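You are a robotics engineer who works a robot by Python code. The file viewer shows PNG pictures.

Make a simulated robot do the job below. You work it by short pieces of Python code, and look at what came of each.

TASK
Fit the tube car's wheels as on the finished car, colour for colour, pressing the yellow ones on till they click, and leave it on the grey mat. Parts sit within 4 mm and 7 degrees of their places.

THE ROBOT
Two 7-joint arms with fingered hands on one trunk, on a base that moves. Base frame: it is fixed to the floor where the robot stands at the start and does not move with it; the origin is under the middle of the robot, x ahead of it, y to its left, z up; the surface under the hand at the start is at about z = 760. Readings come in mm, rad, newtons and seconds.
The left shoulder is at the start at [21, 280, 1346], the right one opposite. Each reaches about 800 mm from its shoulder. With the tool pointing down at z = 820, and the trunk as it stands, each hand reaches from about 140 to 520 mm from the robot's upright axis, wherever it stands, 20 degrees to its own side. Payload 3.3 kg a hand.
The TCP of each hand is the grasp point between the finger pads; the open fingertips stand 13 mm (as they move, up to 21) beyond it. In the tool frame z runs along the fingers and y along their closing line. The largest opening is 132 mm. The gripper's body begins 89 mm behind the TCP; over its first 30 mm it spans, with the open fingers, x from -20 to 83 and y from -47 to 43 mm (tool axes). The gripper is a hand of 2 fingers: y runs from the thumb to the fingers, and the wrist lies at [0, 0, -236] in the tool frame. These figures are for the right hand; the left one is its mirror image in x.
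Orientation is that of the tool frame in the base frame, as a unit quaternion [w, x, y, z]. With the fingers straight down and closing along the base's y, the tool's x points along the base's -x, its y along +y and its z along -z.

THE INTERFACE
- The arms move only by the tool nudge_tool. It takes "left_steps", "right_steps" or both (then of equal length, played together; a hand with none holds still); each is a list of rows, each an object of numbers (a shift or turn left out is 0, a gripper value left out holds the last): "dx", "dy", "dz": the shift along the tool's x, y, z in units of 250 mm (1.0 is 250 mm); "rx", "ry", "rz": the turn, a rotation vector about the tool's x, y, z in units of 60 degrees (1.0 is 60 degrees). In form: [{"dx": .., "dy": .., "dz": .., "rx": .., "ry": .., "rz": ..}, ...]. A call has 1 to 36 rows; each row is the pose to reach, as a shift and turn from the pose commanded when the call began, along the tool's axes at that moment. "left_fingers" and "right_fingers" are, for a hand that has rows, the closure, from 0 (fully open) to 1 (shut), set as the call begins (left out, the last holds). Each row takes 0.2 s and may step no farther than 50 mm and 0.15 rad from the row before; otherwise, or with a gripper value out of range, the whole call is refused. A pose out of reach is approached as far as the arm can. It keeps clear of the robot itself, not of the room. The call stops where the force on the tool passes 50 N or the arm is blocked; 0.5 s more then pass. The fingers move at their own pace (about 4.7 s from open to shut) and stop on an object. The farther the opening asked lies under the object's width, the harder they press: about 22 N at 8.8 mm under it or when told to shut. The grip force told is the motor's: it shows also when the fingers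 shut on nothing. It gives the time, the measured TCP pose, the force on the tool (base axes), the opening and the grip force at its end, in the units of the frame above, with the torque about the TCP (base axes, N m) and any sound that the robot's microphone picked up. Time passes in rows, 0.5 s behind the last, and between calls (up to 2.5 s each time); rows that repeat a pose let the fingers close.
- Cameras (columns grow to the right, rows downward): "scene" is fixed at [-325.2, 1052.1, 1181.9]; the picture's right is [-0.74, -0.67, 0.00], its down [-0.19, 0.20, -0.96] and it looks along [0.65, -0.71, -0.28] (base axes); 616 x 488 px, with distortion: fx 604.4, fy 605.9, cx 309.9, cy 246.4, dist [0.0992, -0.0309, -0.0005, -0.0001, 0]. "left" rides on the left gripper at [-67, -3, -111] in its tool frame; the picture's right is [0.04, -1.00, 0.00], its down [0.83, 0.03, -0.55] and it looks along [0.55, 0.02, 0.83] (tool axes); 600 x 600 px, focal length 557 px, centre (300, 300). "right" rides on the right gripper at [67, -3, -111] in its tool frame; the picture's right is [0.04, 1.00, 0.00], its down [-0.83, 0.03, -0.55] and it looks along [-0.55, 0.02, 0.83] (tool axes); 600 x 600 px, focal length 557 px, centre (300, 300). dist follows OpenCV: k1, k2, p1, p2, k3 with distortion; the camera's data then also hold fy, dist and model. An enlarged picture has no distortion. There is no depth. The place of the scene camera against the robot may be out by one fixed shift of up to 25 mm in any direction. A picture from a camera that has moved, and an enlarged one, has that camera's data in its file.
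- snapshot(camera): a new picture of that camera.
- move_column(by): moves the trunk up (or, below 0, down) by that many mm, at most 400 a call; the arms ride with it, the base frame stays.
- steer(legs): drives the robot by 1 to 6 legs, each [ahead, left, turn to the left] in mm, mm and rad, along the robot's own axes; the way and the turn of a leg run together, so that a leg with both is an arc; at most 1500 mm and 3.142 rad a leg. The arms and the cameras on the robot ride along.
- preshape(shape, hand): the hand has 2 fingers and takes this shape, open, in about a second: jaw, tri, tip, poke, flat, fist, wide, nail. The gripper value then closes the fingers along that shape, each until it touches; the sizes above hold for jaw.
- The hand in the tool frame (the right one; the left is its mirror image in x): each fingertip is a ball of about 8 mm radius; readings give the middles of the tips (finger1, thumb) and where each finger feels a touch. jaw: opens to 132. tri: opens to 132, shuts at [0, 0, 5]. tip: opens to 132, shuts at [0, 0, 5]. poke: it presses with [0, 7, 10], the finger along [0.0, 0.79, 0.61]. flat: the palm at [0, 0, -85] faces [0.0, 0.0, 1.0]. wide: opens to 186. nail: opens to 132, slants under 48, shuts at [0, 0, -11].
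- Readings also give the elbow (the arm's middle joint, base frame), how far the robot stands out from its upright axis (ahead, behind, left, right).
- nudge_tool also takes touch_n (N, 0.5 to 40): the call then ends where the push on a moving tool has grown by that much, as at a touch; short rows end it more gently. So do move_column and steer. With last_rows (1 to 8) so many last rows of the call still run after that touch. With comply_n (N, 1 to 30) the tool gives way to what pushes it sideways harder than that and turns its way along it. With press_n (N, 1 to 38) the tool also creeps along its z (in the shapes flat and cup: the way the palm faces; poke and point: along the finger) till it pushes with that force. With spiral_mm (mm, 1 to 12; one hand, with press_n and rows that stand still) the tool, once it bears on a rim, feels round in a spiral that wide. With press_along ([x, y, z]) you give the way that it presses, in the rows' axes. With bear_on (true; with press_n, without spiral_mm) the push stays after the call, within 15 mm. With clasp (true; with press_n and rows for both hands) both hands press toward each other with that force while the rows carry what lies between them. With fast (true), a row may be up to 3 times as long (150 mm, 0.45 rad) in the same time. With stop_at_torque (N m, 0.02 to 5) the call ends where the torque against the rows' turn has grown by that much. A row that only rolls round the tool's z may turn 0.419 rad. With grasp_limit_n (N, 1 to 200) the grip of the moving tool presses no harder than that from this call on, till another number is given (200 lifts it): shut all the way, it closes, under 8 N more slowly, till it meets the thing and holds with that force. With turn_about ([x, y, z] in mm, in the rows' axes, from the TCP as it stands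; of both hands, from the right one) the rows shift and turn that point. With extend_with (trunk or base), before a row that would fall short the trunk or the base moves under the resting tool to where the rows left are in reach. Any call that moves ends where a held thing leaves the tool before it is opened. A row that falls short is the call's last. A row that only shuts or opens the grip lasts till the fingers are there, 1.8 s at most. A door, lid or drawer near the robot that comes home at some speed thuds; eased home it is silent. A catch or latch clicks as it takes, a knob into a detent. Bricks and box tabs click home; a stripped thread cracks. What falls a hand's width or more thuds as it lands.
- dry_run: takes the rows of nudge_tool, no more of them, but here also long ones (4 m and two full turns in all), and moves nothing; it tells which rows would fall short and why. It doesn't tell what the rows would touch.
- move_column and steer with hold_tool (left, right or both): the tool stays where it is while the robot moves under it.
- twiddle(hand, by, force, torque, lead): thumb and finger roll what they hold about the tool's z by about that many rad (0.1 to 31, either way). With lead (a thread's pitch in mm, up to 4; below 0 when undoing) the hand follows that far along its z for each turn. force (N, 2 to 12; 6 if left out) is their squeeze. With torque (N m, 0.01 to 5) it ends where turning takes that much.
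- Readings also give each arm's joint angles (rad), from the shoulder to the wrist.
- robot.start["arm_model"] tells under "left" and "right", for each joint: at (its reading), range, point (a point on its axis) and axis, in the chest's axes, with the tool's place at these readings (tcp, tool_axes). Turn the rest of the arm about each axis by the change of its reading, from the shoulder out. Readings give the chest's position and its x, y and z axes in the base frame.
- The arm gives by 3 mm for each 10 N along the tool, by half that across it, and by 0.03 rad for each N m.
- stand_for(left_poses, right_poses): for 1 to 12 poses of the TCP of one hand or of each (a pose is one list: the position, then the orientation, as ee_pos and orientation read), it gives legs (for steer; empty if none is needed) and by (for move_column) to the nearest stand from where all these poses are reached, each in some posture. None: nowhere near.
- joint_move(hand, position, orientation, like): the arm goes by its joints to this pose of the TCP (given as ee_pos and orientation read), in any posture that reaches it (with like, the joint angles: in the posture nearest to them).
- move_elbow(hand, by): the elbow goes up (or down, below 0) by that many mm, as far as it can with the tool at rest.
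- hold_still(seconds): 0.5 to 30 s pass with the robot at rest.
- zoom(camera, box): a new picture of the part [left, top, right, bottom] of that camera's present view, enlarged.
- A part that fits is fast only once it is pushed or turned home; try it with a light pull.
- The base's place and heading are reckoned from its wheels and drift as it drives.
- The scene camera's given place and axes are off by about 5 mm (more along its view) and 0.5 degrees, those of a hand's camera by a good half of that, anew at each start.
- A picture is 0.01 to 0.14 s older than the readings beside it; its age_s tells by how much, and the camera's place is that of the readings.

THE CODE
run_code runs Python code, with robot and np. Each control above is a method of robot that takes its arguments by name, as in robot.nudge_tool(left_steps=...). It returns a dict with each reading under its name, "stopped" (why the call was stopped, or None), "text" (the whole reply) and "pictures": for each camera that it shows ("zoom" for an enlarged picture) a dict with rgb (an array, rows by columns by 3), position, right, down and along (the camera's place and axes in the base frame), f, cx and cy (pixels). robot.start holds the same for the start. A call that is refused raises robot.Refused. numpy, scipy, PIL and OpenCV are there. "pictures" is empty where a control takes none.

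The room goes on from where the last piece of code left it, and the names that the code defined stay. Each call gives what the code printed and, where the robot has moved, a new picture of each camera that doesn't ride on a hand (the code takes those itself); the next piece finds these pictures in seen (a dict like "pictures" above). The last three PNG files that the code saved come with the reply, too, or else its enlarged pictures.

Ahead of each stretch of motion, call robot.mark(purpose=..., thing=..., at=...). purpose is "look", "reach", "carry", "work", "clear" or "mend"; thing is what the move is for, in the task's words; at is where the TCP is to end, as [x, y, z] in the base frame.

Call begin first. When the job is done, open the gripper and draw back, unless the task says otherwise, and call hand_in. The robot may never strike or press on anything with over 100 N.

Request:
begin()

```text
The code runs in /workdir/runs/start0.
time: 0.0
left_ee_pos: [407.9, 44.1, 1189.8]
left_orientation: [0.001, -0.001, 1.0, 0.0]
left_contact_force: [-0.3, 0.1, 0.5]
left_wrist_torque: [0.0, 0.0, -0.01]
left_grip_width: 132.1
left_grip_force: 0.0
left_shape: jaw
left_fingertips: [[0.0, 74.6, 4.7], [-0.6, -74.3, 5.7]]
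left_joint angles: [2.115, -0.15, -1.862, 1.155, -1.461, 0.634, -1.88]
left_elbow: [266.7, 209.8, 1483.6]
right_ee_pos: [371.6, -291.9, 1106.7]
right_orientation: [-0.001, 0.0, 1.0, 0.0]
right_contact_force: [-0.4, 0.0, -0.1]
right_wrist_torque: [-0.05, -0.01, -0.02]
right_grip_width: 132.1
right_grip_force: 0.1
right_shape: jaw
right_fingertips: [[-0.3, 74.2, 5.3], [0.2, -74.0, 4.7]]
right_joint angles: [1.96, 0.723, -1.841, 1.92, -1.463, 0.262, 1.175]
right_elbow: [244.9, -449.4, 1426.7]
trunk travel left (down, up): [-627.0, 134.0]
robot x, y, heading: [0.1, 1.0, 0.001]
stands out: [499.0, 280.0, 337.0, 521.0]
chest position: [6.6, -2.4, 1344.8]
chest axes: [[1.0, 0.0, -0.007], [0.0, 1.0, 0.0015], [0.007, -0.0015, 1.0]]
at 0 s; pictures: scene
```

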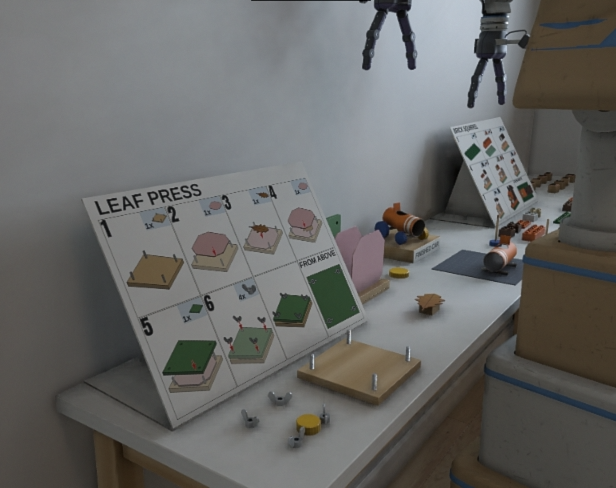

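```python
from PIL import Image
def save(p,name):
    Image.fromarray(p['rgb']).save(name)
r=robot.zoom(camera='scene',box=[360,180,560,330]); save(r['pictures']['zoom'],'z.png')
l=robot.snapshot(camera='left'); save(l['pictures']['left'],'l.png')
rr=robot.snapshot(camera='right'); save(rr['pictures']['right'],'r.png')
print({k:v for k,v in rr['pictures']['right'].items() if k!='rgb'})
print(robot.start['arm_model'])
```

```text
{'position': array([ 305.8, -296.1, 1217.5]), 'right': array([-0.0403,  0.9992,  0.0011]), 'down': array([0.8329, 0.033 , 0.5523]), 'along': array([ 0.5519,  0.0232, -0.8336]), 'f': 557.0, 'cx': 300.0, 'cy': 300.0, 'age_s': 0.043}
{'left': {'at': [2.11534, -0.14992, -1.86157, 1.15523, -1.46049, 0.63408, -1.88059], 'range': [[-1.15192, 2.96706], [-0.40143, 2.56563], [-2.56563, 2.56563], [0.03491, 2.51327], [-1.46608, 1.46608], [-2.00713, 2.00713], [-3.00197, 3.00197]], 'point': [[14.7, 216.1, 0.6], [14.7, 282.2, 0.5], [88.5, 269.2, 45.6], [261.2, 212.1, 141.7], [355.2, 35.5, 142.3], [395.7, 48.1, 85.7], [396.3, 48.0, 30.7]], 'axis': [[0.0, -1.0, 0.0015], [-0.5213, 0.0013, 0.8534], [-0.8438, 0.1487, -0.5157], [0.536, 0.2824, -0.7956], [-0.7609, -0.2467, -0.6001], [-0.3045, 0.9525, -0.0054], [-0.0107, 0.0022, 0.9999]], 'slides': [False, False, False, False, False, False, False], 'tcp': [398.3, 47.6, -150.6], 'tool_axes': [[-0.9999, 0.0003, -0.0107], [0.0003, 1.0, -0.0022], [0.0107, -0.0022, -0.9999]]}, 'right': {'at': [1.95913, 0.72187, -1.84185, 1.91969, -1.46171, 0.26215, 1.17391], 'range': [[-1.15192, 2.96706], [-0.40143, 2.56563], [-2.56563, 2.56563], [0.03491, 2.51327], [-1.46608, 1.46608], [-2.00713, 2.00713], [-3.00197, 3.00197]], 'point': [[14.7, -212.2, 1.3], [14.7, -278.3, 1.4], [75.3, -335.9, 26.5], [236.2, -450.1, 85.1], [343.0, -281.4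, 72.2], [360.5, -288.6, 4.0], [361.1, -288.8, -51.0]], 'axis': [[0.0, -1.0, 0.0015], [0.3823, -0.0014, -0.924], [0.6936, -0.6604, 0.2879], [-0.2048, 0.2024, 0.9577], [0.8879, -0.3733, 0.2688], [0.3872, 0.922, 0.0016], [0.0098, -0.0024, -0.9999]], 'slides': [False, False, False, False, False, False, False], 'tcp': [362.8, -289.2, -232.3], 'tool_axes': [[-1.0, 0.0007, -0.0098], [0.0007, 1.0, -0.0024], [0.0098, -0.0024, -0.9999]]}}
at 0 s; pictures: z.png, l.png, r.png
```

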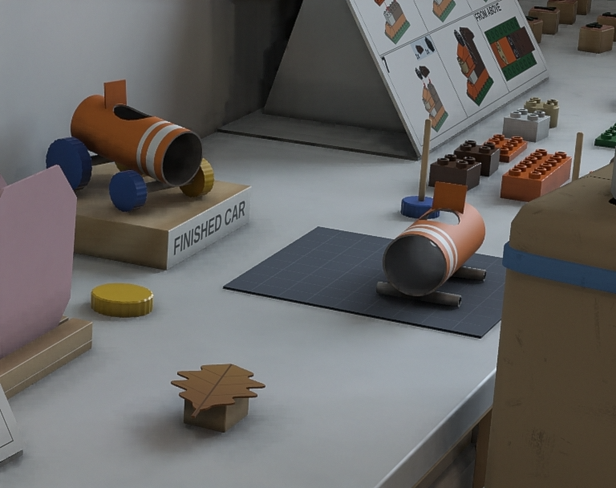

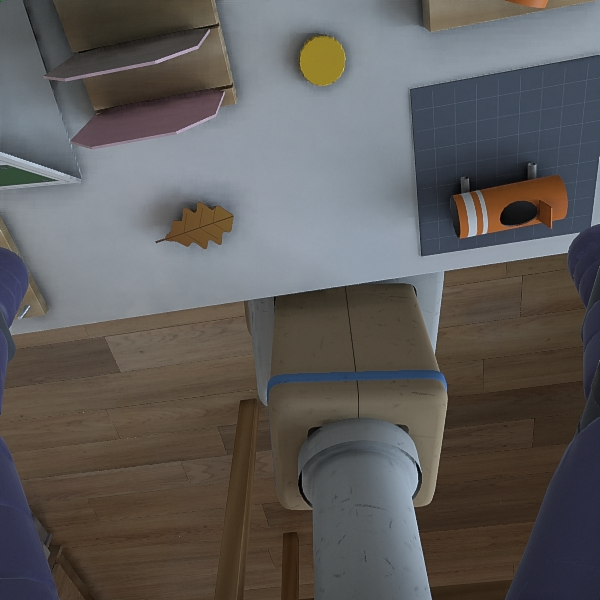

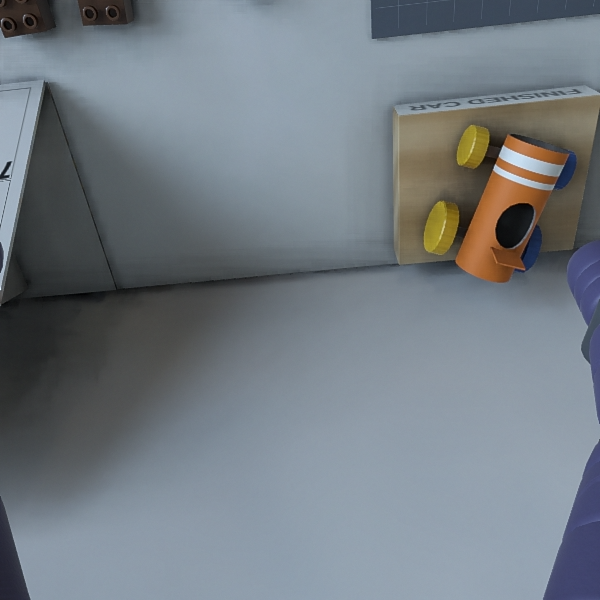

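```python
S0=robot.start['pictures']['scene']
print({k:v for k,v in S0.items() if k!='rgb'})
L0=l['pictures']['left']; R0=rr['pictures']['right']
print({k:v for k,v in L0.items() if k!='rgb'})
def zoom(cam,box,name):
    p=robot.zoom(camera=cam,box=box)['pictures']['zoom']; save(p,name); return p
Z1=zoom('scene',[470,205,560,285],'z1.png')
Z2=zoom('scene',[365,190,455,290],'z2.png')
Z3=zoom('scene',[230,370,350,460],'z3.png')
print({k:v for k,v in Z1.items() if k!='rgb'},Z1['rgb'].shape)
```

```text
{'position': array([-325.2, 1052.1, 1181.9]), 'right': array([-0.7384, -0.6744,  0.    ]), 'down': array([-0.1855,  0.2031, -0.9614]), 'along': array([ 0.6484, -0.7099, -0.2751]), 'f': 604.4, 'cx': 309.9, 'cy': 246.4, 'fy': 605.9, 'dist': array([ 0.0992, -0.0309, -0.0005, -0.0001,  0.    ]), 'model': 'radial', 'age_s': 0.033}
{'position': array([ 473.8,   41.8, 1298.7]), 'right': array([-4.160e-02, -9.992e-01, -4.000e-04]), 'down': array([-0.8324,  0.0344,  0.5531]), 'along': array([-0.5526,  0.0233, -0.8331]), 'f': 557.0, 'cx': 300.0, 'cy': 300.0, 'age_s': 0.027}
{'position': array([-325.2, 1052.1, 1181.9]), 'right': array([-0.7384, -0.6744,  0.    ]), 'down': array([-0.1855,  0.2031, -0.9614]), 'along': array([ 0.6484, -0.7099, -0.2751]), 'f': 3720.7, 'cx': -939.4, 'cy': 252.1, 'age_s': 0.033} (488, 616, 3)
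at 0 s; pictures: z1.png, z2.png, z3.png
```

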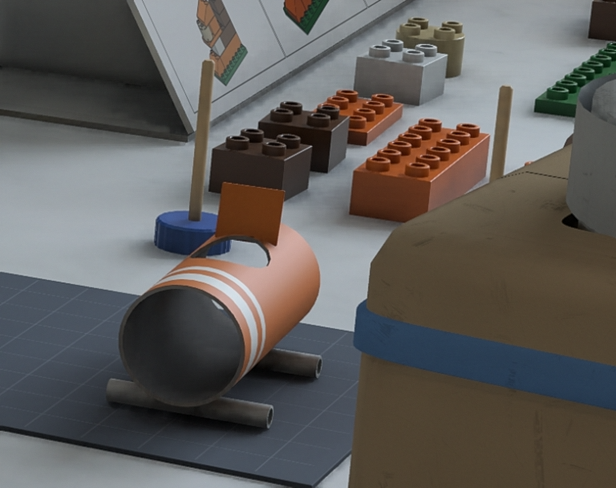

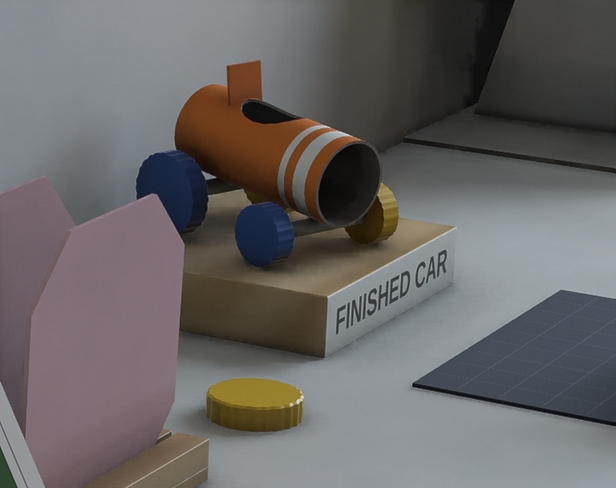

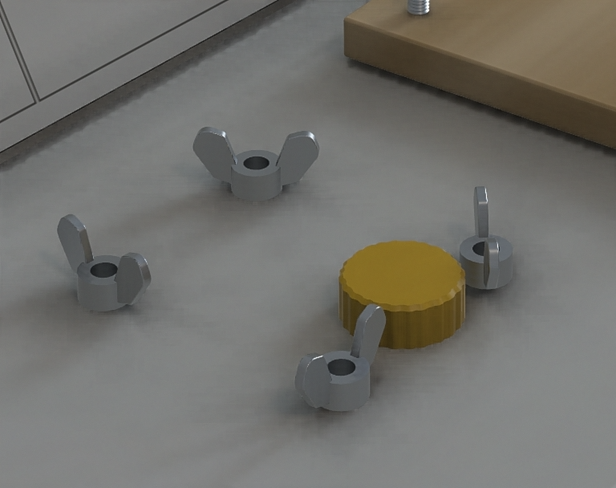

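```python
Z4=zoom('right',[400,100,600,300],'z4.png')
Z5=zoom('left',[430,130,590,290],'z5.png')
Z6=zoom('left',[270,10,370,110],'z6.png')
```

```text
at 0 s; pictures: z4.png, z5.png, z6.png
```

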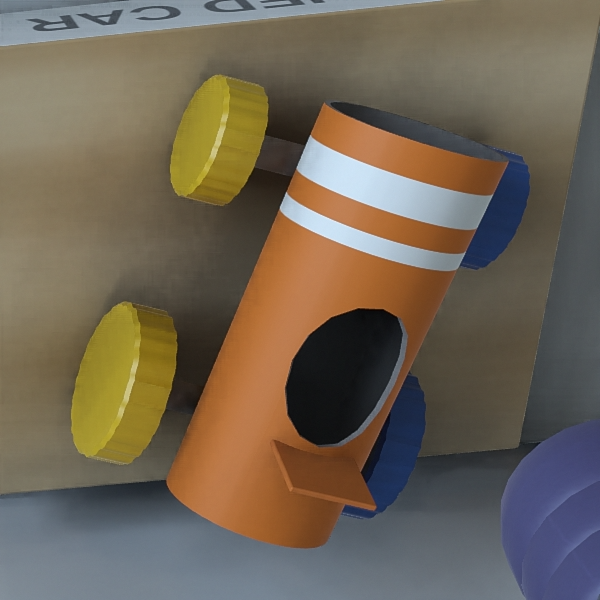

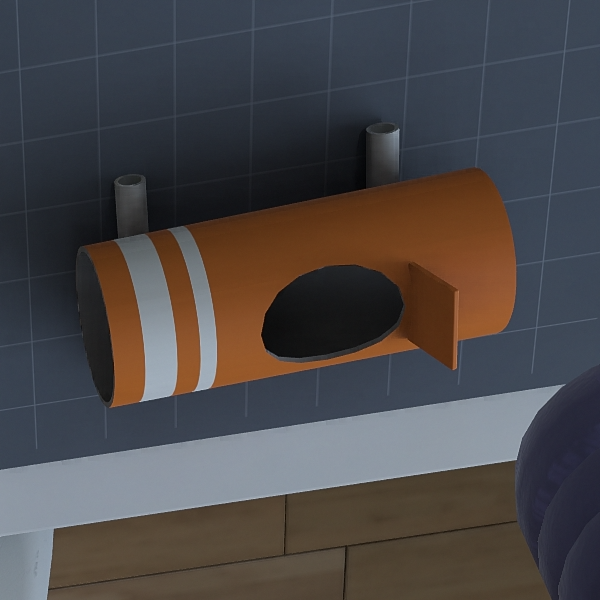

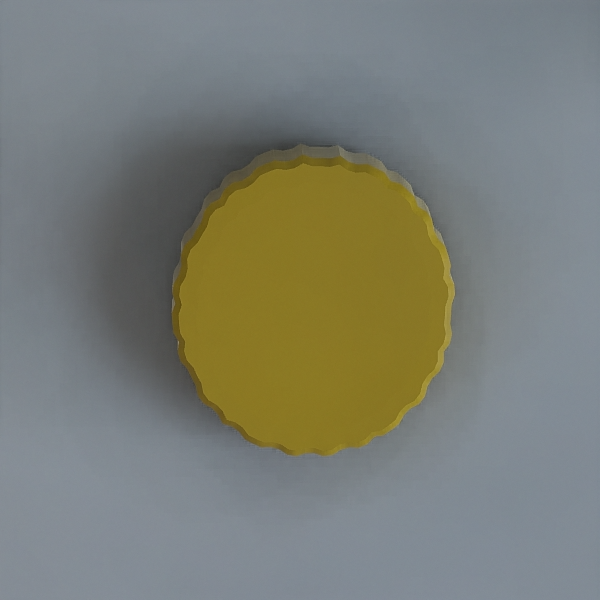

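```python
import cv2
from scipy.spatial.transform import Rotation as Rot
np.set_printoptions(precision=3,suppress=True)
def ray(p,u,v):
    if 'dist' in p and p.get('dist') is not None:
        K=np.array([[p['f'],0,p['cx']],[0,p['fy'],p['cy']],[0,0,1]])
        x,y=cv2.undistortPoints(np.array([[[u,v]]],float),K,np.array(p['dist']))[0,0]
    else:
        x=(u-p['cx'])/p['f']; y=(v-p['cy'])/p.get('fy',p['f'])
    d=x*np.array(p['right'])+y*np.array(p['down'])+np.array(p['along'])
    return np.array(p['position'],float),d/np.linalg.norm(d)
def onz(p,u,v,z):
    o,d=ray(p,u,v); return o+d*(z-o[2])/d[2]
def tri(*obs):
    A=np.zeros((3,3));b=np.zeros(3);rs=[]
    for p,u,v in obs:
        o,d=ray(p,u,v);M=np.eye(3)-np.outer(d,d);A+=M;b+=M@o;rs.append((o,M))
    X=np.linalg.solve(A,b)
    return X,[round(float(np.linalg.norm(M@(X-o))),2) for o,M in rs]
def proj(p,X):
    X=np.array(X,float)-p['position']
    z=X@p['along']
    return np.stack([p['cx']+p['f']*(X@p['right'])/z,p['cy']+p.get('fy',p['f'])*(X@p['down'])/z],-1)
print('big yellow top',tri((Z2,255,392),(Z6,313,308)))
print('mat corner',tri((Z2,413,385),(L0,411,89)))
print('plinth corner top',tri((Z2,456,228),(R0,398,115)))
print('plinth corner bottom',tri((Z2,325,356),(L0,423,27)))
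print('fin top corners',tri((Z1,223,183),(Z5,458,290)),tri((Z1,285,191),(Z5,455,368)))
print('straw ends far',tri((Z1,108,391),(Z5,130,180)))
print('fin finished',tri((Z2,227,66),(Z4,375,508)),tri((Z2,260,61),(Z4,292,490)))
for nm,(p,u,v,z) in dict(straw1near=(Z1,269,416,767),straw2near=(Z1,318,366,767),straw1far=(Z5,130,180,767),straw2far=(Z5,383,128,767),blue1=(Z1,194,219,772),smallY=(Z3,402,273,772),bigY=(Z6,313,308,772),
   mat1=(L0,411,89,762),mat2=(L0,421,256,762),mat3=(R0,372,38,762),mat4=(Z1,327,486,762),mat3s=(Z2,561,291,762),edge1=(L0,20,333,760),edge2=(L0,560,254,760)).items():
    print(nm,onz(p,u,v,z))
```

```text
big yellow top (array([370.14 ,  21.429, 775.601]), [8.61, 8.61])
mat corner (array([340.395, -60.492, 764.486]), [9.01, 9.01])
plinth corner top (array([ 411.528, -220.88 ,  797.349]), [5.39, 5.39])
plinth corner bottom (array([392.061, -67.256, 766.114]), [9.26, 9.26])
fin top corners (array([ 246.496, -184.318,  831.595]), [9.2, 9.2]) (array([ 224.9  , -188.239,  831.391]), [9.45, 9.45])
straw ends far (array([ 252.929, -119.409,  767.992]), [8.9, 8.9])
fin finished (array([ 491.394, -133.958,  882.974]), [3.89, 3.89]) (array([ 486.685, -154.617,  883.219]), [4.46, 4.46])
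straw1near [ 198.13  -150.296  767.   ]
straw2near [ 210.479 -217.126  767.   ]
straw1far [ 260.654 -113.985  767.   ]
straw2far [ 272.309 -178.696  767.   ]
blue1 [ 328.554 -358.295  772.   ]
smallY [120.594 566.792 772.   ]
bigY [376.545  26.442 772.   ]
mat1 [347.403 -55.407 762.   ]
mat2 [170.292 -78.456 762.   ]
mat3 [ 370.345 -239.087  762.   ]
mat4 [ 157.114 -107.563  762.   ]
mat3s [ 367.548 -262.551  762.   ]
edge1 [ 82.63  397.034 760.   ]
edge2 [ 165.353 -231.516  760.   ]
at 0 s; pictures: none, as the robot has not moved
```

```python
Z7=zoom('scene',[420,240,520,300],'z7.png')
Z8=zoom('left',[400,0,600,200],'z8.png')
Z9=zoom('right',[0,0,300,300],'z9.png')
```

```text
at 0 s; pictures: z7.png, z8.png, z9.png
```

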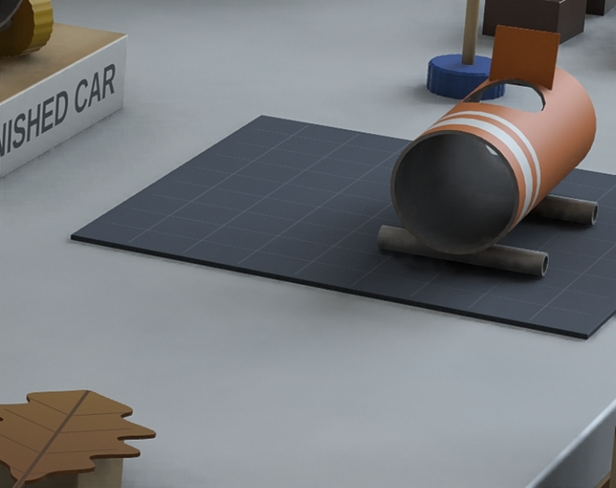

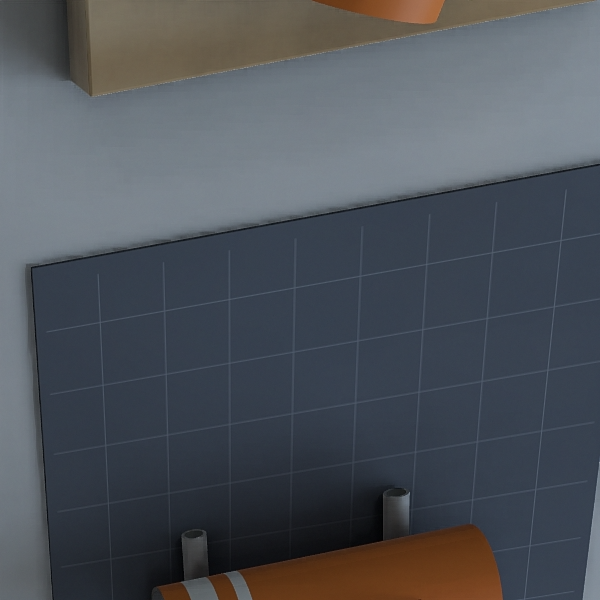

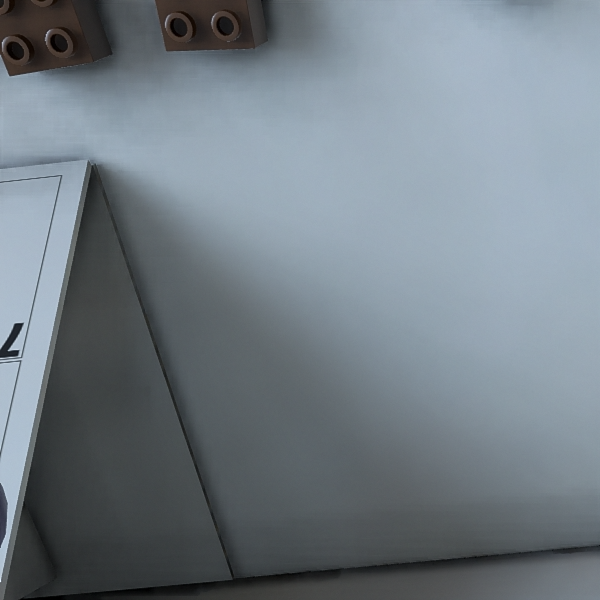

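```python
from scipy.optimize import least_squares
pairs=[((Z2,255,392),(Z6,313,308),None),((Z7,71,236),(Z8,32,267),762),((Z7,262,116),(R0,372,38),762),((Z7,587,335),(L0,421,256),762),
((Z2,456,228),(R0,398,115),None),((Z1,223,183),(Z5,458,290),None),((Z1,285,191),(Z5,455,368),None),((Z2,227,66),(Z4,375,508),None),((Z2,260,61),(Z4,292,490),None),((Z2,327,297),(Z8,92,96),None)]
def shifted(p,s):
    q=dict(p);q['position']=np.array(p['position'])+s;return q
def res(s):
    out=[]
    for a,b,z in pairs:
        o1,d1=ray(shifted(a[0],s),a[1],a[2]);o2,d2=ray(*b)
        n=np.cross(d1,d2);n/=np.linalg.norm(n);out.append((o1-o2)@n)
        if z: out.append(tri((shifted(a[0],s),a[1],a[2]),b)[0][2]-z)
    return np.r_[out,s*0.05]
f=least_squares(res,np.zeros(3));SH=f.x;print(SH,f.fun)
sc=lambda p:shifted(p,SH)
for a,b,z in pairs: print(tri((sc(a[0]),a[1],a[2]),b))
for nm,(p,u,v,z) in dict(straw1near=(Z1,269,416,767),straw2near=(Z1,318,366,767),straw1far=(Z1,110,391,767),blue1=(Z1,194,219,772),blue1l=(Z1,155,219,772),smallY=(Z3,402,273,772),smallYl=(Z3,339,273,772),smallYr=(Z3,466,273,772),bigY=(Z2,255,392,772),bigYl=(Z2,206,392,772),bigYr=(Z2,304,392,772),
  nut1=(Z3,342,366,768),nut2=(Z3,486,247,768),nut3=(Z3,257,163,768),nut4=(Z3,104,269,768)).items():
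    print(nm,onz(sc(p),u,v,z))
print(onz(Z6,172,305,770),onz(Z6,455,300,770))
print('fin yellow front',tri((sc(Z2),385,212),(Z4,199,137)))
b=onz(sc(Z1),194,219,772)
for h in (60,70,75,80,85): print(h,proj(sc(Z1),b+[0,0,h]))
print(onz(sc(Z1),506,88,772+78))
```

```text
[18.282  0.382 -9.471] [-0.988 -0.954 -0.547  2.575 -1.475 -0.922 -0.805  2.302 -0.352 -0.841
  0.139 -0.552 -0.666  0.914  0.019 -0.474]
(array([375.957,  26.12 , 771.01 ]), [0.49, 0.49])
(array([346.874, -55.486, 761.453]), [0.48, 0.48])
(array([ 371.736, -238.341,  760.525]), [1.29, 1.29])
(array([169.376, -78.913, 761.195]), [0.46, 0.46])
(array([ 420.153, -216.148,  788.019]), [1.15, 1.15])
(array([ 254.18 , -178.674,  829.687]), [0.18, 0.18])
(array([ 232.847, -182.469,  829.697]), [0.42, 0.42])
(array([ 501.093, -126.658,  873.288]), [0.07, 0.07])
(array([ 496.589, -147.848,  873.345]), [0.28, 0.28])
(array([398.6  , -63.776, 789.864]), [0.33, 0.33])
straw1near [ 204.466 -122.467  767.   ]
straw2near [ 216.533 -187.772  767.   ]
straw1far [ 257.85  -111.081  767.   ]
blue1 [ 331.73  -325.326  772.   ]
blue1l [ 343.358 -314.706  772.   ]
smallY [128.576 578.387 772.   ]
smallYl [139.451 588.319 772.   ]
smallYr [117.528 568.297 772.   ]
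bigY [374.02   28.153 772.   ]
bigYl [389.652  42.43  772.   ]
bigYr [358.389  13.876 772.   ]
nut1 [117.176 610.723 768.   ]
nut2 [125.734 551.721 768.   ]
nut3 [193.947 561.129 768.   ]
nut4 [186.162 619.939 768.   ]
[377.455  47.193 770.   ] [376.409   5.414 770.   ]
fin yellow front (array([ 433.788, -166.078,  804.689]), [1.45, 1.45])
60 [206.503  74.277]
70 [208.629  49.829]
75 [209.695  37.57 ]
80 [210.762  25.289]
85 [211.832  12.985]
[ 205.386 -306.591  850.   ]
at 0 s; pictures: none, as the robot has not moved
```

```python
Za=zoom('left',[450,155,550,195],'za.png')
Zb=zoom('scene',[485,208,525,250],'zb.png')
Zc=zoom('scene',[350,0,540,120],'zc.png')
print(Za['f'],Zb['f'],Za['rgb'].shape)
```

```text
3342.1 7099.2 (600, 600, 3)
at 0 s; pictures: za.png, zb.png, zc.png
```

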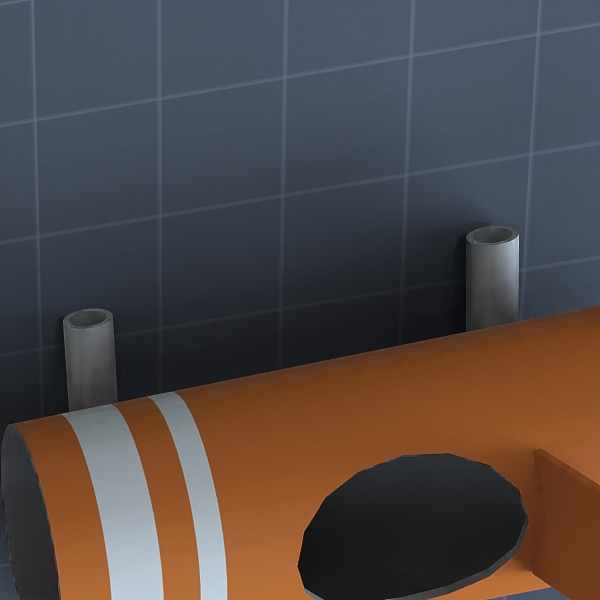

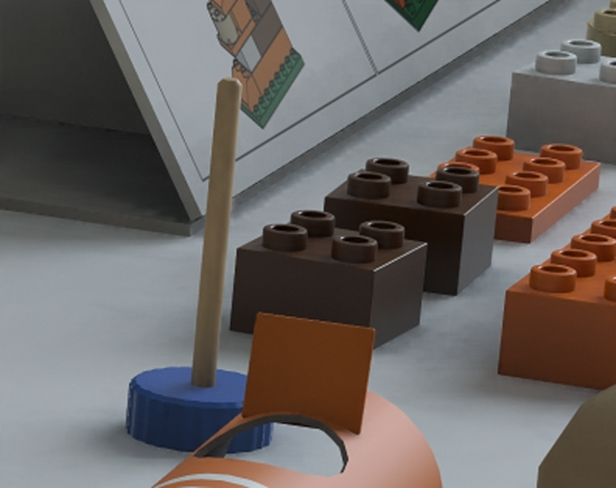

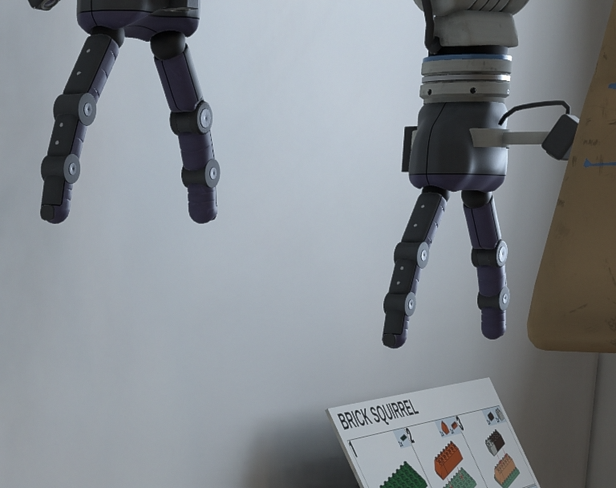

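```python
s1=onz(Za,88,318,766.5);s2=onz(Za,492,235,766.5);print(s1,s2,np.linalg.norm(s1-s2))
print('OD',np.linalg.norm(onz(Za,63,322,766.5)-onz(Za,113,314,766.5)),'ID',np.linalg.norm(onz(Za,69,321,766.5)-onz(Za,107,315,766.5)))
b=onz(sc(Zb),204,384,771);print(b, np.linalg.norm(onz(sc(Zb),193,378,771)-onz(sc(Zb),216,378,771)), np.linalg.norm(onz(sc(Zb),127,430,760)-onz(sc(Zb),272,430,760)))
for h in (-12,-11,0,64,65,66): print(h,proj(sc(Zb),b+[0,0,h]))
print('blue2 top',onz(sc(Z1),506,87,771+65.5))
print('tube front centre',tri((sc(Z7),456,196),(Z5,95,327)))
c=tri((sc(Z7),456,196),(Z5,95,327))[0]
print('dia',np.linalg.norm(onz(Z5,84,246,c[2])-onz(Z5,110,407,c[2])), onz(Z5,490,250,c[2]))
print('leaf',tri((sc(S0),430,300),(L0,200,226)))
print('pink',tri((sc(S0),388,280),(L0,233,88)))
print('easel corner',onz(L0,80,181,760),onz(sc(S0),366,322,760),onz(sc(S0),172,428,760), tri((sc(S0),366,322),(L0,80,181)))
print('board',[onz(sc(S0),*uv,770) for uv in [(297,372),(378,397),(420,361),(345,340)]])
for t in (30,):
  for sg in (1,-1):
    fw=(s1-s2)/np.linalg.norm(s1-s2);up=np.array([0,0,1.]);lf=np.cross(up,fw)
    z=-np.cos(np.radians(t))*up-np.sin(np.radians(t))*lf;x=sg*fw;y=np.cross(z,x)
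    q=Rot.from_matrix(np.c_[x,y,z]).as_quat()[[3,0,1,2]]
    print(t,sg,robot.stand_for(right_poses=[[237,-150,793]+list(q)])['text'])
```

```text
[ 260.453 -114.131  766.5  ] [ 272.09  -178.777  766.5  ] 65.68561895602899
OD 8.233473264524498 ID 6.257330282843754
[ 332.434 -327.797  771.   ] 4.890168229275057 30.85707854595442
-12 [199.098 438.61 ]
-11 [199.492 434.083]
0 [203.836 384.17 ]
64 [229.456  89.739]
65 [229.861  85.083]
66 [230.267  80.425]
blue2 top [ 227.502 -365.148  836.5  ]
tube front centre (array([ 228.863, -103.053,  790.079]), [0.22, 0.22])
dia 48.89171527448343 [ 246.826 -203.126  790.079]
leaf (array([223.729, 154.297, 780.104]), [1.64, 1.64])
pink (array([353.955, 104.5  , 774.578]), [4.8, 4.8])
easel corner [270.844 274.365 760.   ] [274.864 272.053 760.   ] [253.021 685.573 760.   ] (array([272.117, 274.253, 761.48 ]), [0.89, 0.89])
board [array([224.812, 497.098, 770.   ]), array([101.395, 475.126, 770.   ]), array([116.746, 351.658, 770.   ]), array([241.718, 370.133, 770.   ])]
30 1 legs: []
by: 0.0
30 -1 legs: []
by: 0.0
at 0 s; pictures: scene
```

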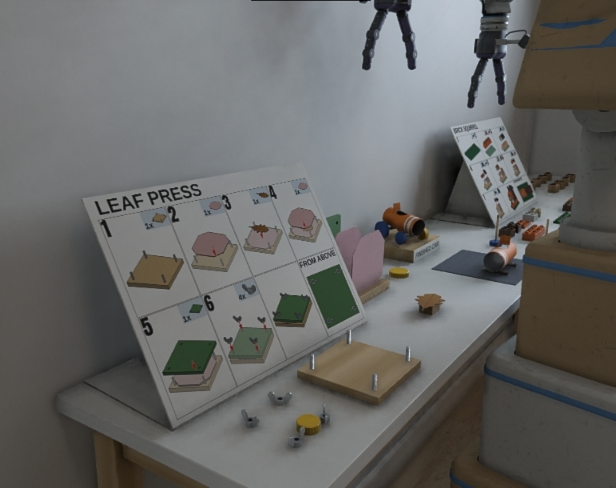

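```python
def Rq(q): return Rot.from_quat([q[1],q[2],q[3],q[0]]).as_matrix()
def qR(R): return list(Rot.from_matrix(R).as_quat()[[3,0,1,2]])
def Rz(d): return Rot.from_euler('z',d,degrees=True).as_matrix()
UP=np.array([0,0,1.])
RD=np.diag([-1.,1,-1])
def down(yaw): return Rz(yaw)@RD
def hd(a): return np.array([np.cos(np.radians(a)),np.sin(np.radians(a)),0])
ST=dict(robot.start)
CMD={h:(np.array(ST[h+'_ee_pos'],float),Rq(ST[h+'_orientation'])) for h in('left','right')}
def rows_for(poses,base):
    p0,R0_=base;out=[]
    for p,R in poses:
        d=R0_.T@(np.array(p,float)-p0)/250;r=Rot.from_matrix(R0_.T@R).as_rotvec()/np.radians(60)
        out.append(dict(zip(('dx','dy','dz','rx','ry','rz'),[float(v) for v in np.r_[d,r]])))
    return out
def dry(h,poses,dz=0):
    r=robot.dry_run(**{h+'_steps':rows_for([(np.array(p,float)+[0,0,dz],R) for p,R in poses],CMD[h])});return r['text']
TILT=30
def toolR(fw,up,t=TILT):
    lf=np.cross(up,fw);z=-np.cos(np.radians(t))*up-np.sin(np.radians(t))*lf;x=-fw;return np.c_[x,np.cross(z,x),z]
fw0=(s1-s2)/np.linalg.norm(s1-s2)
RG=toolR(fw0,UP)
def side(H): return toolR(hd(H-90),-hd(H))
for dz in (0,100):
  print('dz',dz)
  print(dry('right',[((332,-328,870),down(0)),((332,-328,774),down(0)),((332,-328,860),down(0)),((325,-15,860),down(40)),((325,-15,774),down(40)),((325,-15,870),down(40)),((227,-365,870),down(20)),((227,-365,774),down(20)),((227,-365,860),down(20)),((263,8,860),down(50)),((263,8,774),down(50)),((263,8,870),down(50)),
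   (np.array((237,-150,790))-80*RG[:,2],RG),((237,-150,790),RG),((237,-150,870),RG),((285,-25,885),side(70)),((285,-25,799),side(70)),((285,-25,860),side(70)),((260,-160,860),RG),((260,-160,804),RG)],dz))
  print(dry('left',[((300,350,1000),down(50)),((128,578,870),down(96)),((128,578,774),down(96)),((128,578,880),down(96)),((280,200,900),down(96)),((325,-15,900),down(160)),((325,-15,840),down(160)),((325,-15,900),down(160)),((376,26,860),down(130)),((376,26,774),down(130)),((376,26,890),down(130)),((263,8,890),down(160)),((263,8,840),down(160))],dz))
```

```text
dz 0
right hand would fall short: row 5, 11, 12, 13, 16, 17, 18, 19 (row 5: the arm would meet the robot's body; short by 43.0 mm and 0.0 rad; another posture of the arm reaches the last pose; with extend_with the robot looks for a place from which the rows are in reach)
right fingertips at the last pose, as now bent (base frame): [[199.0, -170.0, 764.0], [325.0, -148.0, 838.0]]
left hand would fall short: row 7, 8, 10, 11 (row 7: the arm would meet the robot's body; short by 49.0 mm and 0.0 rad; another posture of the arm reaches the last pose; with extend_with the robot looks for a place from which the rows are in reach)
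left fingertips at the last pose, as now bent (base frame): [[235.0, -60.0, 835.0], [286.0, 80.0, 835.0]]
dz 100
right hand would fall short: row 13, 14, 15, 16, 19, 20 (row 13: the arm would meet the robot's body; short by 94.0 mm and 0.541 rad; another posture of the arm reaches the last pose; with extend_with the robot looks for a place from which the rows are in reach)
right fingertips at the last pose, as now bent (base frame): [[198.0, -170.0, 864.0], [324.0, -148.0, 938.0]]
left hand would fall short: row 2, 3, 4, 5 (row 2: joint 3, 5 at its end (1 is at the shoulder); short by 185.0 mm and 0.471 rad; another posture of the arm reaches the last pose; with extend_with the robot looks for a place from which the rows are in reach)
left fingertips at the last pose, as now bent (base frame): [[235.0, -60.0, 935.0], [286.0, 80.0, 935.0]]
at 0 s; pictures: scene
```

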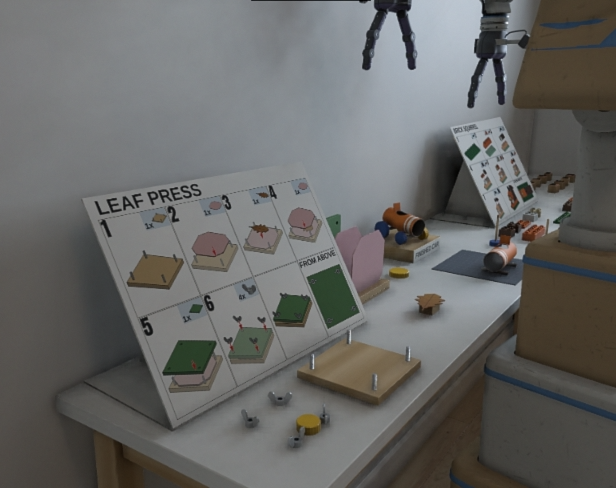

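```python
import time,re
def dry2(h,poses,off,turn=0):
    T=Rz(-turn)
    r=robot.dry_run(**{h+'_steps':rows_for([(T@(np.array(p,float)+off),T@R) for p,R in poses],CMD[h])});return r['text'].split('\n')[0][:150]
def seqR(A,H):
    A=np.array(A,float);f=hd(H-90);a1=A+33*f;a2=A-33*f;c=A-24*hd(H);Z=lambda p,z:(p[0],p[1],z)
    return [((332,-328,870),down(0)),((332,-328,774),down(0)),((332,-328,860),down(0)),(Z(a1,860),down(40)),(Z(a1,774),down(40)),(Z(a1,870),down(40)),((227,-365,870),down(20)),((227,-365,774),down(20)),((227,-365,860),down(20)),(Z(a2,860),down(50)),(Z(a2,774),down(50)),(Z(a2,870),down(50)),
   (np.array((237,-150,790))-80*RG[:,2],RG),((237,-150,790),RG),((237,-150,840),RG),(Z(c,885),side(H)),(Z(c,799),side(H)),(Z(c,860),side(H)),((270,-160,850),RG),((270,-160,804),RG)]
def seqL(A,H,y=None):
    A=np.array(A,float);f=hd(H-90);a1=A+33*f;a2=A-33*f;Z=lambda p,z:(p[0],p[1],z);y=H+90 if y is None else y
    return [((250,350,950),down(50)),((128,578,870),down(96)),((128,578,774),down(96)),((128,578,860),down(96)),((250,200,900),down(96)),(Z(a1,900),down(y)),(Z(a1,840),down(y)),(Z(a1,880),down(y)),((376,26,860),down(y)),((376,26,774),down(y)),((376,26,890),down(y)),(Z(a2,890),down(y)),(Z(a2,840),down(y))]
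t=time.time()
for off in [(60,0,100),(100,0,150),(100,0,200),(140,0,220)]:
    print(off);print(' ',dry2('right',seqR((290,0,0),70),off));print(' ',dry2('left',seqL((290,0,0),70),off));print(' ',dry2('left',seqL((290,0,0),70,-20),off))
print(time.time()-t)
```

```text
(60, 0, 100)
  right hand would fall short: row 4, 5, 6, 7, 11, 13, 14 (row 4: the arm would meet the other arm; short by 61.0 mm and 0.14 rad; another posture of th
  left hand would fall short: row 7, 9, 10, 11 (row 7: the arm would meet the robot's body; short by 30.0 mm and 0.0 rad; another posture of the arm rea
  left hand would fall short: row 6, 7, 9, 10, 11 (row 6: the arm would meet the robot's body; short by 5.0 mm and 0.052 rad; another posture of the arm
(100, 0, 150)
  right hand would fall short: row 4, 5, 6, 7, 11 (row 4: the arm would meet the other arm; short by 61.0 mm and 0.14 rad; another posture of the arm re
  left hand would fall short: row 2, 5, 6, 7, 8, 9, 10, 11, 12, 13 (row 2: joint 3, 5 at its end (1 is at the shoulder); short by 76.0 mm and 0.227 rad;
  left hand would fall short: row 2, 5, 6, 7, 8, 9, 10, 11, 12, 13 (row 2: joint 3, 5 at its end (1 is at the shoulder); short by 76.0 mm and 0.227 rad;
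(100, 0, 200)
  right hand would fall short: row 4, 5, 6, 10, 11, 12, 13 (row 4: the arm would meet the other arm; short by 40.0 mm and 0.087 rad; another posture of 
  left hand would fall short: row 2, 3, 4, 5, 6, 7, 8, 9, 10, 11, 12 (row 2: joint 3, 5 at its end (1 is at the shoulder); short by 126.0 mm and 0.367 r
  left hand would fall short: row 2, 3, 4, 5, 6, 7, 8, 9, 10, 11, 12 (row 2: joint 3, 5 at its end (1 is at the shoulder); short by 126.0 mm and 0.367 r
(140, 0, 220)
  right hand would fall short: row 4, 5, 6, 10, 11, 12, 13 (row 4: the arm would meet the robot's body; short by 37.0 mm and 0.087 rad; another posture 
  left hand would fall short: row 2, 3, 4, 5, 6, 7, 8, 9, 10, 11, 12 (row 2: joint 3, 5 at its end (1 is at the shoulder); short by 86.0 mm and 0.262 ra
  left hand would fall short: row 2, 3, 4, 5, 6, 7, 8, 9, 10, 11, 12 (row 2: joint 3, 5 at its end (1 is at the shoulder); short by 86.0 mm and 0.262 ra
19.56359052658081
at 0 s; pictures: scene
```

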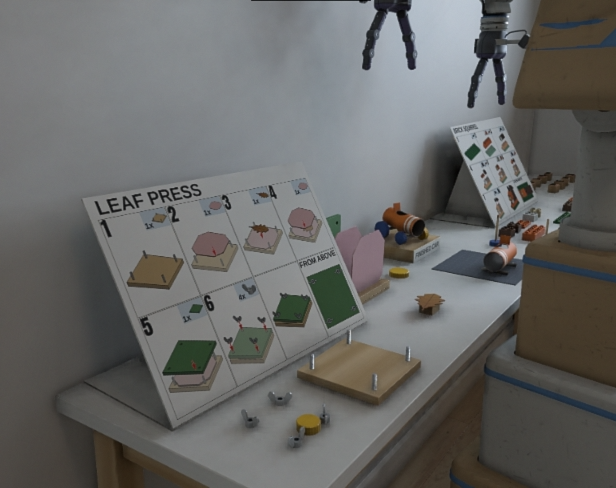

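```python
def short(t):
    if 'would fall short' not in t: return 'ok'
    m=re.search(r'\(row \d+: (.*?); short by ([\d.]+)',t)
    return (m.group(1)[-10:]+' '+m.group(2)) if m else t[:60]
t=time.time()
for z in (850,920,990,1060):
    print('z',z)
    for y in (50,0,-50,-100):
        print('  y',y,[short(robot.dry_run(left_steps=rows_for([((x,y,z),down(130))],CMD['left']))['text']) for x in (280,330,380,430,480)])
print(time.time()-t)
```

```text
z 850
  y 50 ['ok', 'ok', 'ok', "bot's body 34.0", "bot's body 116.0"]
  y 0 ['ok', 'ok', "bot's body 54.0", "bot's body 122.0", "bot's body 189.0"]
  y -50 ["bot's body 102.0", "bot's body 120.0", "bot's body 162.0", "bot's body 206.0", "bot's body 253.0"]
  y -100 ["bot's body 196.0", "bot's body 212.0", "bot's body 239.0", "bot's body 270.0", "bot's body 305.0"]
z 920
  y 50 ['ok', 'ok', 'ok', 'ok', "bot's body 73.0"]
  y 0 ['ok', 'ok', 'ok', "bot's body 79.0", "bot's body 153.0"]
  y -50 ["bot's body 65.0", "bot's body 80.0", "bot's body 125.0", "bot's body 173.0", "bot's body 215.0"]
  y -100 ["bot's body 166.0", "bot's body 178.0", "bot's body 205.0", "bot's body 235.0", "bot's body 262.0"]
z 990
  y 50 ['ok', 'ok', 'ok', 'ok', "bot's body 39.0"]
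  y 0 ['ok', 'ok', 'ok', "bot's body 51.0", "bot's body 125.0"]
  y -50 ["bot's body 43.0", "bot's body 58.0", "bot's body 97.0", "bot's body 139.0", "bot's body 179.0"]
  y -100 ["bot's body 139.0", "bot's body 151.0", "bot's body 170.0", "bot's body 196.0", "bot's body 219.0"]
z 1060
  y 50 ['ok', 'ok', 'ok', 'ok', "bot's body 28.0"]
  y 0 ['ok', 'ok', 'ok', "bot's body 40.0", "bot's body 100.0"]
  y -50 ["bot's body 33.0", "bot's body 44.0", "bot's body 81.0", "bot's body 111.0", "bot's body 143.0"]
  y -100 ["bot's body 125.0", "bot's body 134.0", "bot's body 147.0", "bot's body 163.0", "bot's body 180.0"]
39.56670546531677
at 0 s; pictures: scene
```

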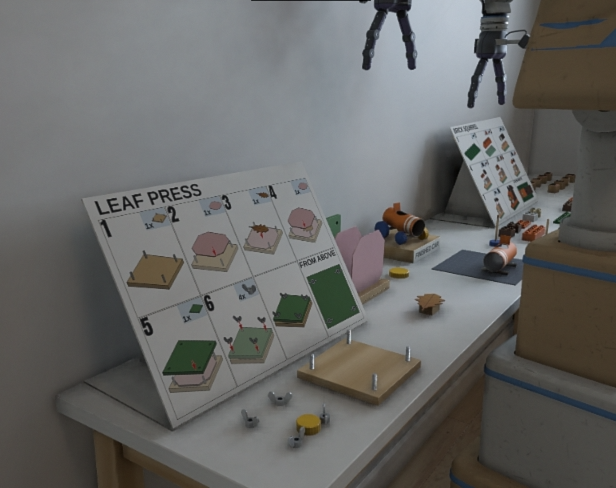

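```python
def lean(yaw,a): # wrist leans toward the tool's +x by a degrees
    return down(yaw)@Rot.from_euler('y',-a,degrees=True).as_matrix()
print(lean(55,20)[:,2])
Z=lambda p,z:np.array((p[0],p[1],z),float)
def tst(h,ps): return robot.dry_run(**{h+'_steps':rows_for(ps,CMD[h])})['text'].split('\n')[0][:170]
A=np.array([268,35,0.])
for H in (70,90):
    f=hd(H-90);a1=A+33*f;a2=A-33*f;c=A-24*hd(H)
    blue=[((227,-365,870),lean(30,20)),((227,-365,774),lean(30,20)),((227,-365,870),lean(30,20)),(Z(a2,860),lean(65,20)),(Z(a2,774),lean(65,20)),(Z(a2,870),lean(65,20)),((332,-328,870),lean(20,20)),((332,-328,774),lean(20,20)),((332,-328,860),lean(20,20)),(Z(a1,860),lean(65,20)),(Z(a1,774),lean(65,20)),(Z(a1,870),lean(65,20))]
    body=[((245,-150,870),RG),((237,-150,790),RG),((250,-150,860),RG)]
    print(H,'blue',tst('right',blue))
    for dz in (0,110):
        print(H,dz,'body',tst('right',blue[6:9]+body+[(Z(c,885+dz),side(H)),(Z(c,799+dz),side(H)),(Z(c,850+dz),side(H))]))
    for y in (H+90,H-90):
        dz=110
        print(H,y,tst('left',[((230,300,1040),down(50)),((128,578,860),down(96)),((128,578,774),down(96)),((128,578,860),down(96)),((210,280,900),down(96)),(Z(a1,890+dz),down(y)),(Z(a1,840+dz),down(y)),(Z(a1,880+dz),down(y)),((376,26,860+dz),down(y)),((376,26,774+dz),down(y)),((376,26,890+dz),down(y)),(Z(a2,890+dz),down(y)),(Z(a2,840+dz),down(y))]))
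```

```text
[ 0.196  0.28  -0.94 ]
70 blue every row is in reach
70 0 body right hand would fall short: row 7, 8, 9 (row 7: the arm would meet the robot's body; short by 100.0 mm and 1.518 rad; another posture of the arm reaches the last pose; w
70 110 body right hand would fall short: row 7, 8, 9 (row 7: the arm would meet the robot's body; short by 149.0 mm and 1.745 rad; another posture of the arm reaches the last pose; w
70 160 left hand would fall short: row 1, 2 (row 1: joint 3, 4 at its end (1 is at the shoulder); short by 25.0 mm and 0.07 rad; another posture of the arm reaches the last pose
70 -20 left hand would fall short: row 1, 2 (row 1: joint 3, 4 at its end (1 is at the shoulder); short by 25.0 mm and 0.07 rad; another posture of the arm reaches the last pose
90 blue every row is in reach
90 0 body right hand would fall short: row 7, 8, 9 (row 7: the arm would meet the robot's body; short by 87.0 mm and 1.204 rad; another posture of the arm reaches the last pose; wi
90 110 body right hand would fall short: row 7, 8, 9 (row 7: the arm would meet the robot's body; short by 158.0 mm and 1.693 rad; another posture of the arm reaches the last pose; w
90 180 left hand would fall short: row 1, 2 (row 1: joint 3, 4 at its end (1 is at the shoulder); short by 25.0 mm and 0.07 rad; another posture of the arm reaches the last pose
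90 0 left hand would fall short: row 1, 2 (row 1: joint 3, 4 at its end (1 is at the shoulder); short by 25.0 mm and 0.07 rad; another posture of the arm reaches the last pose
at 0 s; pictures: scene
```

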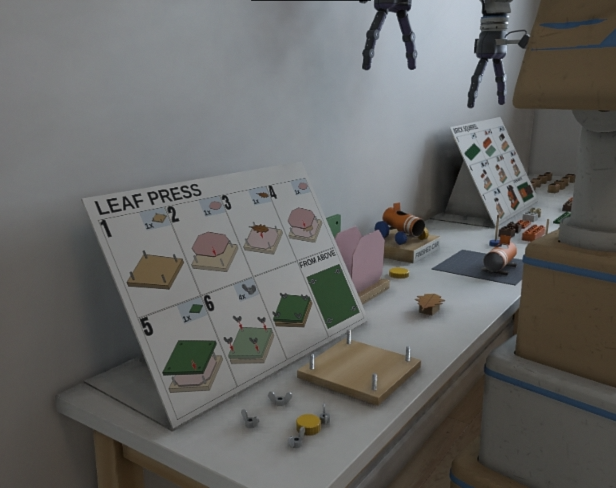

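```python
from scipy.interpolate import PchipInterpolator
def to_par(R):
    z=R[:,2];ax=np.cross([0,0,-1.],z);s=np.linalg.norm(ax)
    v=ax/s*np.arctan2(s,-z[2]) if s>1e-9 else np.zeros(3)
    T=Rot.from_rotvec(v).as_matrix().T@R@RD.T
    return np.array([v[0],v[1],np.arctan2(T[1,0],T[0,0])])
def from_par(q): return Rot.from_rotvec([q[0],q[1],0]).as_matrix()@down(np.degrees(q[2]))
def path(start,wps,v=35,w=0.12,nmin=2,nmax=36):
    P=[np.r_[np.array(p,float),to_par(R)] for p,R in [start]+list(wps)];P=np.array(P);P[:,5]=np.unwrap(P[:,5])
    d=np.array([max(np.linalg.norm(a[:3]-b[:3])/v,np.linalg.norm(a[3:]-b[3:])/w,1e-3) for a,b in zip(P[1:],P[:-1])])
    s=np.r_[0,np.cumsum(d)];F=PchipInterpolator(s,P)
    Q=F(np.linspace(0,s[-1],400));dd=np.maximum(np.linalg.norm(np.diff(Q[:,:3],axis=0),axis=1)/v,np.linalg.norm(np.diff(Q[:,3:],axis=0),axis=1)/w)+1e-9
    a=np.r_[0,np.cumsum(dd)];n=int(min(nmax,max(nmin,np.ceil(a[-1]+2))))
    wt=np.minimum(1,np.minimum((np.arange(n)+1)/2.5,(n-np.arange(n))/3.));u=np.cumsum(wt)/wt.sum()*a[-1]
    return [(q[:3],from_par(q[3:])) for q in F(np.interp(u,a,np.linspace(0,s[-1],400)))]
# sign: side edges lie in planes across its foot line
e1=np.array([272,274,760.]);e2=np.array([253,686,760.]);n=(e2-e1)/np.linalg.norm(e2-e1)
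for uv,e in (((305,165),e1),((83,198),e2)):
    o,d=ray(sc(S0),*uv);print('sign top',o+d*((e-o)@n)/(d@n))
print('pink top',tri((sc(S0),377,229),(L0,180,131)))
for H in (70,90):
    f=hd(H-90);a1=A+33*f;a2=A-33*f;c=A-24*hd(H)
    for dz in (0,110):
        pp=path(body[-1],[(Z(c,885+dz),side(H))],nmax=8)
        print(H,dz,'body',tst('right',blue[6:9]+body+pp+[(Z(c,799+dz),side(H)),(Z(c,850+dz),side(H))]))
pl=path(CMD['left'],[((240,290,960),down(45)),((128,578,840),down(96))])
print(len(pl),tst('left',pl+[((128,578,774),down(96))]))
print(np.array([p for p,R in pl]).round())
```

```text
sign top [ 409.876  280.358 1018.152]
sign top [ 400.465  692.801 1021.796]
pink top (array([354.531, 136.468, 885.867]), [0.97, 0.97])
70 0 body every row is in reach
70 110 body every row is in reach
90 0 body every row is in reach
90 110 body every row is in reach
23 every row is in reach
[[ 401.   51. 1180.]
 [ 389.   65. 1162.]
 [ 373.   84. 1139.]
 [ 357.  104. 1116.]
 [ 342.  124. 1094.]
 [ 327.  145. 1073.]
 [ 312.  167. 1052.]
 [ 297.  189. 1033.]
 [ 283.  213. 1013.]
 [ 269.  237.  995.]
 [ 255.  262.  978.]
 [ 241.  288.  961.]
 [ 228.  315.  946.]
 [ 215.  342.  931.]
 [ 203.  370.  917.]
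 [ 191.  398.  903.]
 [ 179.  427.  891.]
 [ 168.  456.  879.]
 [ 158.  486.  868.]
 [ 147.  516.  858.]
 [ 137.  547.  848.]
 [ 131.  568.  843.]
 [ 128.  578.  840.]]
at 0 s; pictures: scene
```

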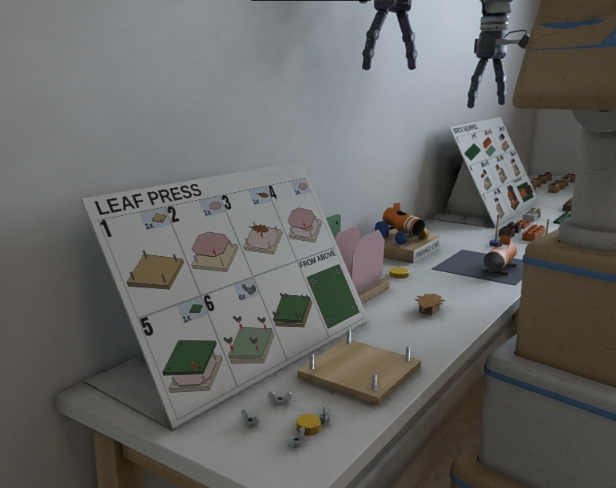

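```python
for h in CMD: CMD[h]=(CMD[h][0],RD.copy())
def meas(h): return np.array(ST[h+'_ee_pos'],float),Rq(ST[h+'_orientation'])
def upd(r): ST.update({k:v for k,v in r.items() if k!='pictures'})
def rep(h,r):
    p,R=meas(h)
    print(h,'t',r.get('time'),'stop:',r['stopped'],'pos',p,'err',p-CMD[h][0],'rot err deg',np.degrees(Rot.from_matrix(R@CMD[h][1].T).as_rotvec()).round(2))
    print('   F',ST[h+'_contact_force'],'w',ST[h+'_grip_width'],'gf',ST[h+'_grip_force'],'tips',ST[h+'_fingertips'],'q',ST.get(h+'_joint angles'))
def run(h,poses,width=None,**kw):
    a={h+'_steps':rows_for(poses,CMD[h])}
    if width is not None: a[h+'_fingers']=float(np.clip(1-width/132,0,1))
    r=robot.nudge_tool(**a,**kw);upd(r)
    if r['stopped'] or 'press_n' in kw: CMD[h]=(meas(h)[0],poses[-1][1] if np.allclose(poses[-1][1],CMD[h][1],atol=1e-3) else meas(h)[1])
    else: CMD[h]=(np.array(poses[-1][0],float),poses[-1][1])
    rep(h,r);return r
def go(h,wps,width=None,v=35,w=0.12,**kw): return run(h,path(CMD[h],wps,v,w),width,**kw)
def snap(cam,name=None):
    p=robot.snapshot(camera=cam)['pictures'][cam]
    if name: save(p,name)
    return p
robot.mark(purpose='reach',thing='small yellow wheel',at=[128,578,830])
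r=go('left',[((240,290,960),down(45)),((128,578,830),down(96))],width=46)
print(r['text'])
L1=snap('left','l.png');Zs=zoom('scene',[230,300,390,460],'z.png')
```

```text
left t 5.2 stop: None pos [127.7 579.1 828. ] err [-0.3  1.1 -2. ] rot err deg [-0.16 -0.01 -0.25]
   F [0.5, 0.0, 0.3] w 45.7 gf 0.0 tips [[-0.3, 30.2, 5.7], [0.0, -30.9, 4.6]] q [1.112, 1.553, -2.227, 1.632, -0.449, -0.061, -1.429]
time: 5.2
left_ee_pos: [127.7, 579.1, 828.0]
left_orientation: [0.001, 0.742, -0.671, 0.001]
left_contact_force: [0.5, 0.0, 0.3]
left_wrist_torque: [-0.01, 0.05, -0.01]
left_grip_width: 45.7
left_grip_force: 0.0
left_shape: jaw
left_fingertips: [[-0.3, 30.2, 5.7], [0.0, -30.9, 4.6]]
left_joint angles: [1.112, 1.553, -2.227, 1.632, -0.449, -0.061, -1.429]
left_elbow: [35.7, 572.2, 1314.3]
right_ee_pos: [371.8, -290.1, 1106.8]
right_orientation: [-0.001, 0.0, 1.0, 0.0]
right_contact_force: [0.3, -0.4, -0.8]
right_wrist_torque: [0.02, 0.01, -0.04]
right_grip_width: 132.1
right_grip_force: 0.0
right_shape: jaw
right_fingertips: [[-0.3, 74.2, 5.3], [0.2, -74.0, 4.7]]
right_joint angles: [1.958, 0.723, -1.845, 1.908, -1.463, 0.265, 1.161]
right_elbow: [244.8, -451.4, 1426.6]
left joints allow a turn about the tool's z of: [1.571, -4.363]
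trunk travel left (down, up): [-627.0, 134.0]
robot x, y, heading: [0.1, 1.0, 0.001]
stands out: [418.0, 280.0, 673.0, 517.0]
chest position: [4.2, 2.4, 1343.9]
chest axes: [[1.0, 0.0, -0.0056], [0.0, 1.0, -0.0012], [0.0056, 0.0012, 1.0]]
at 5 s; pictures: scene, l.png, z.png
```

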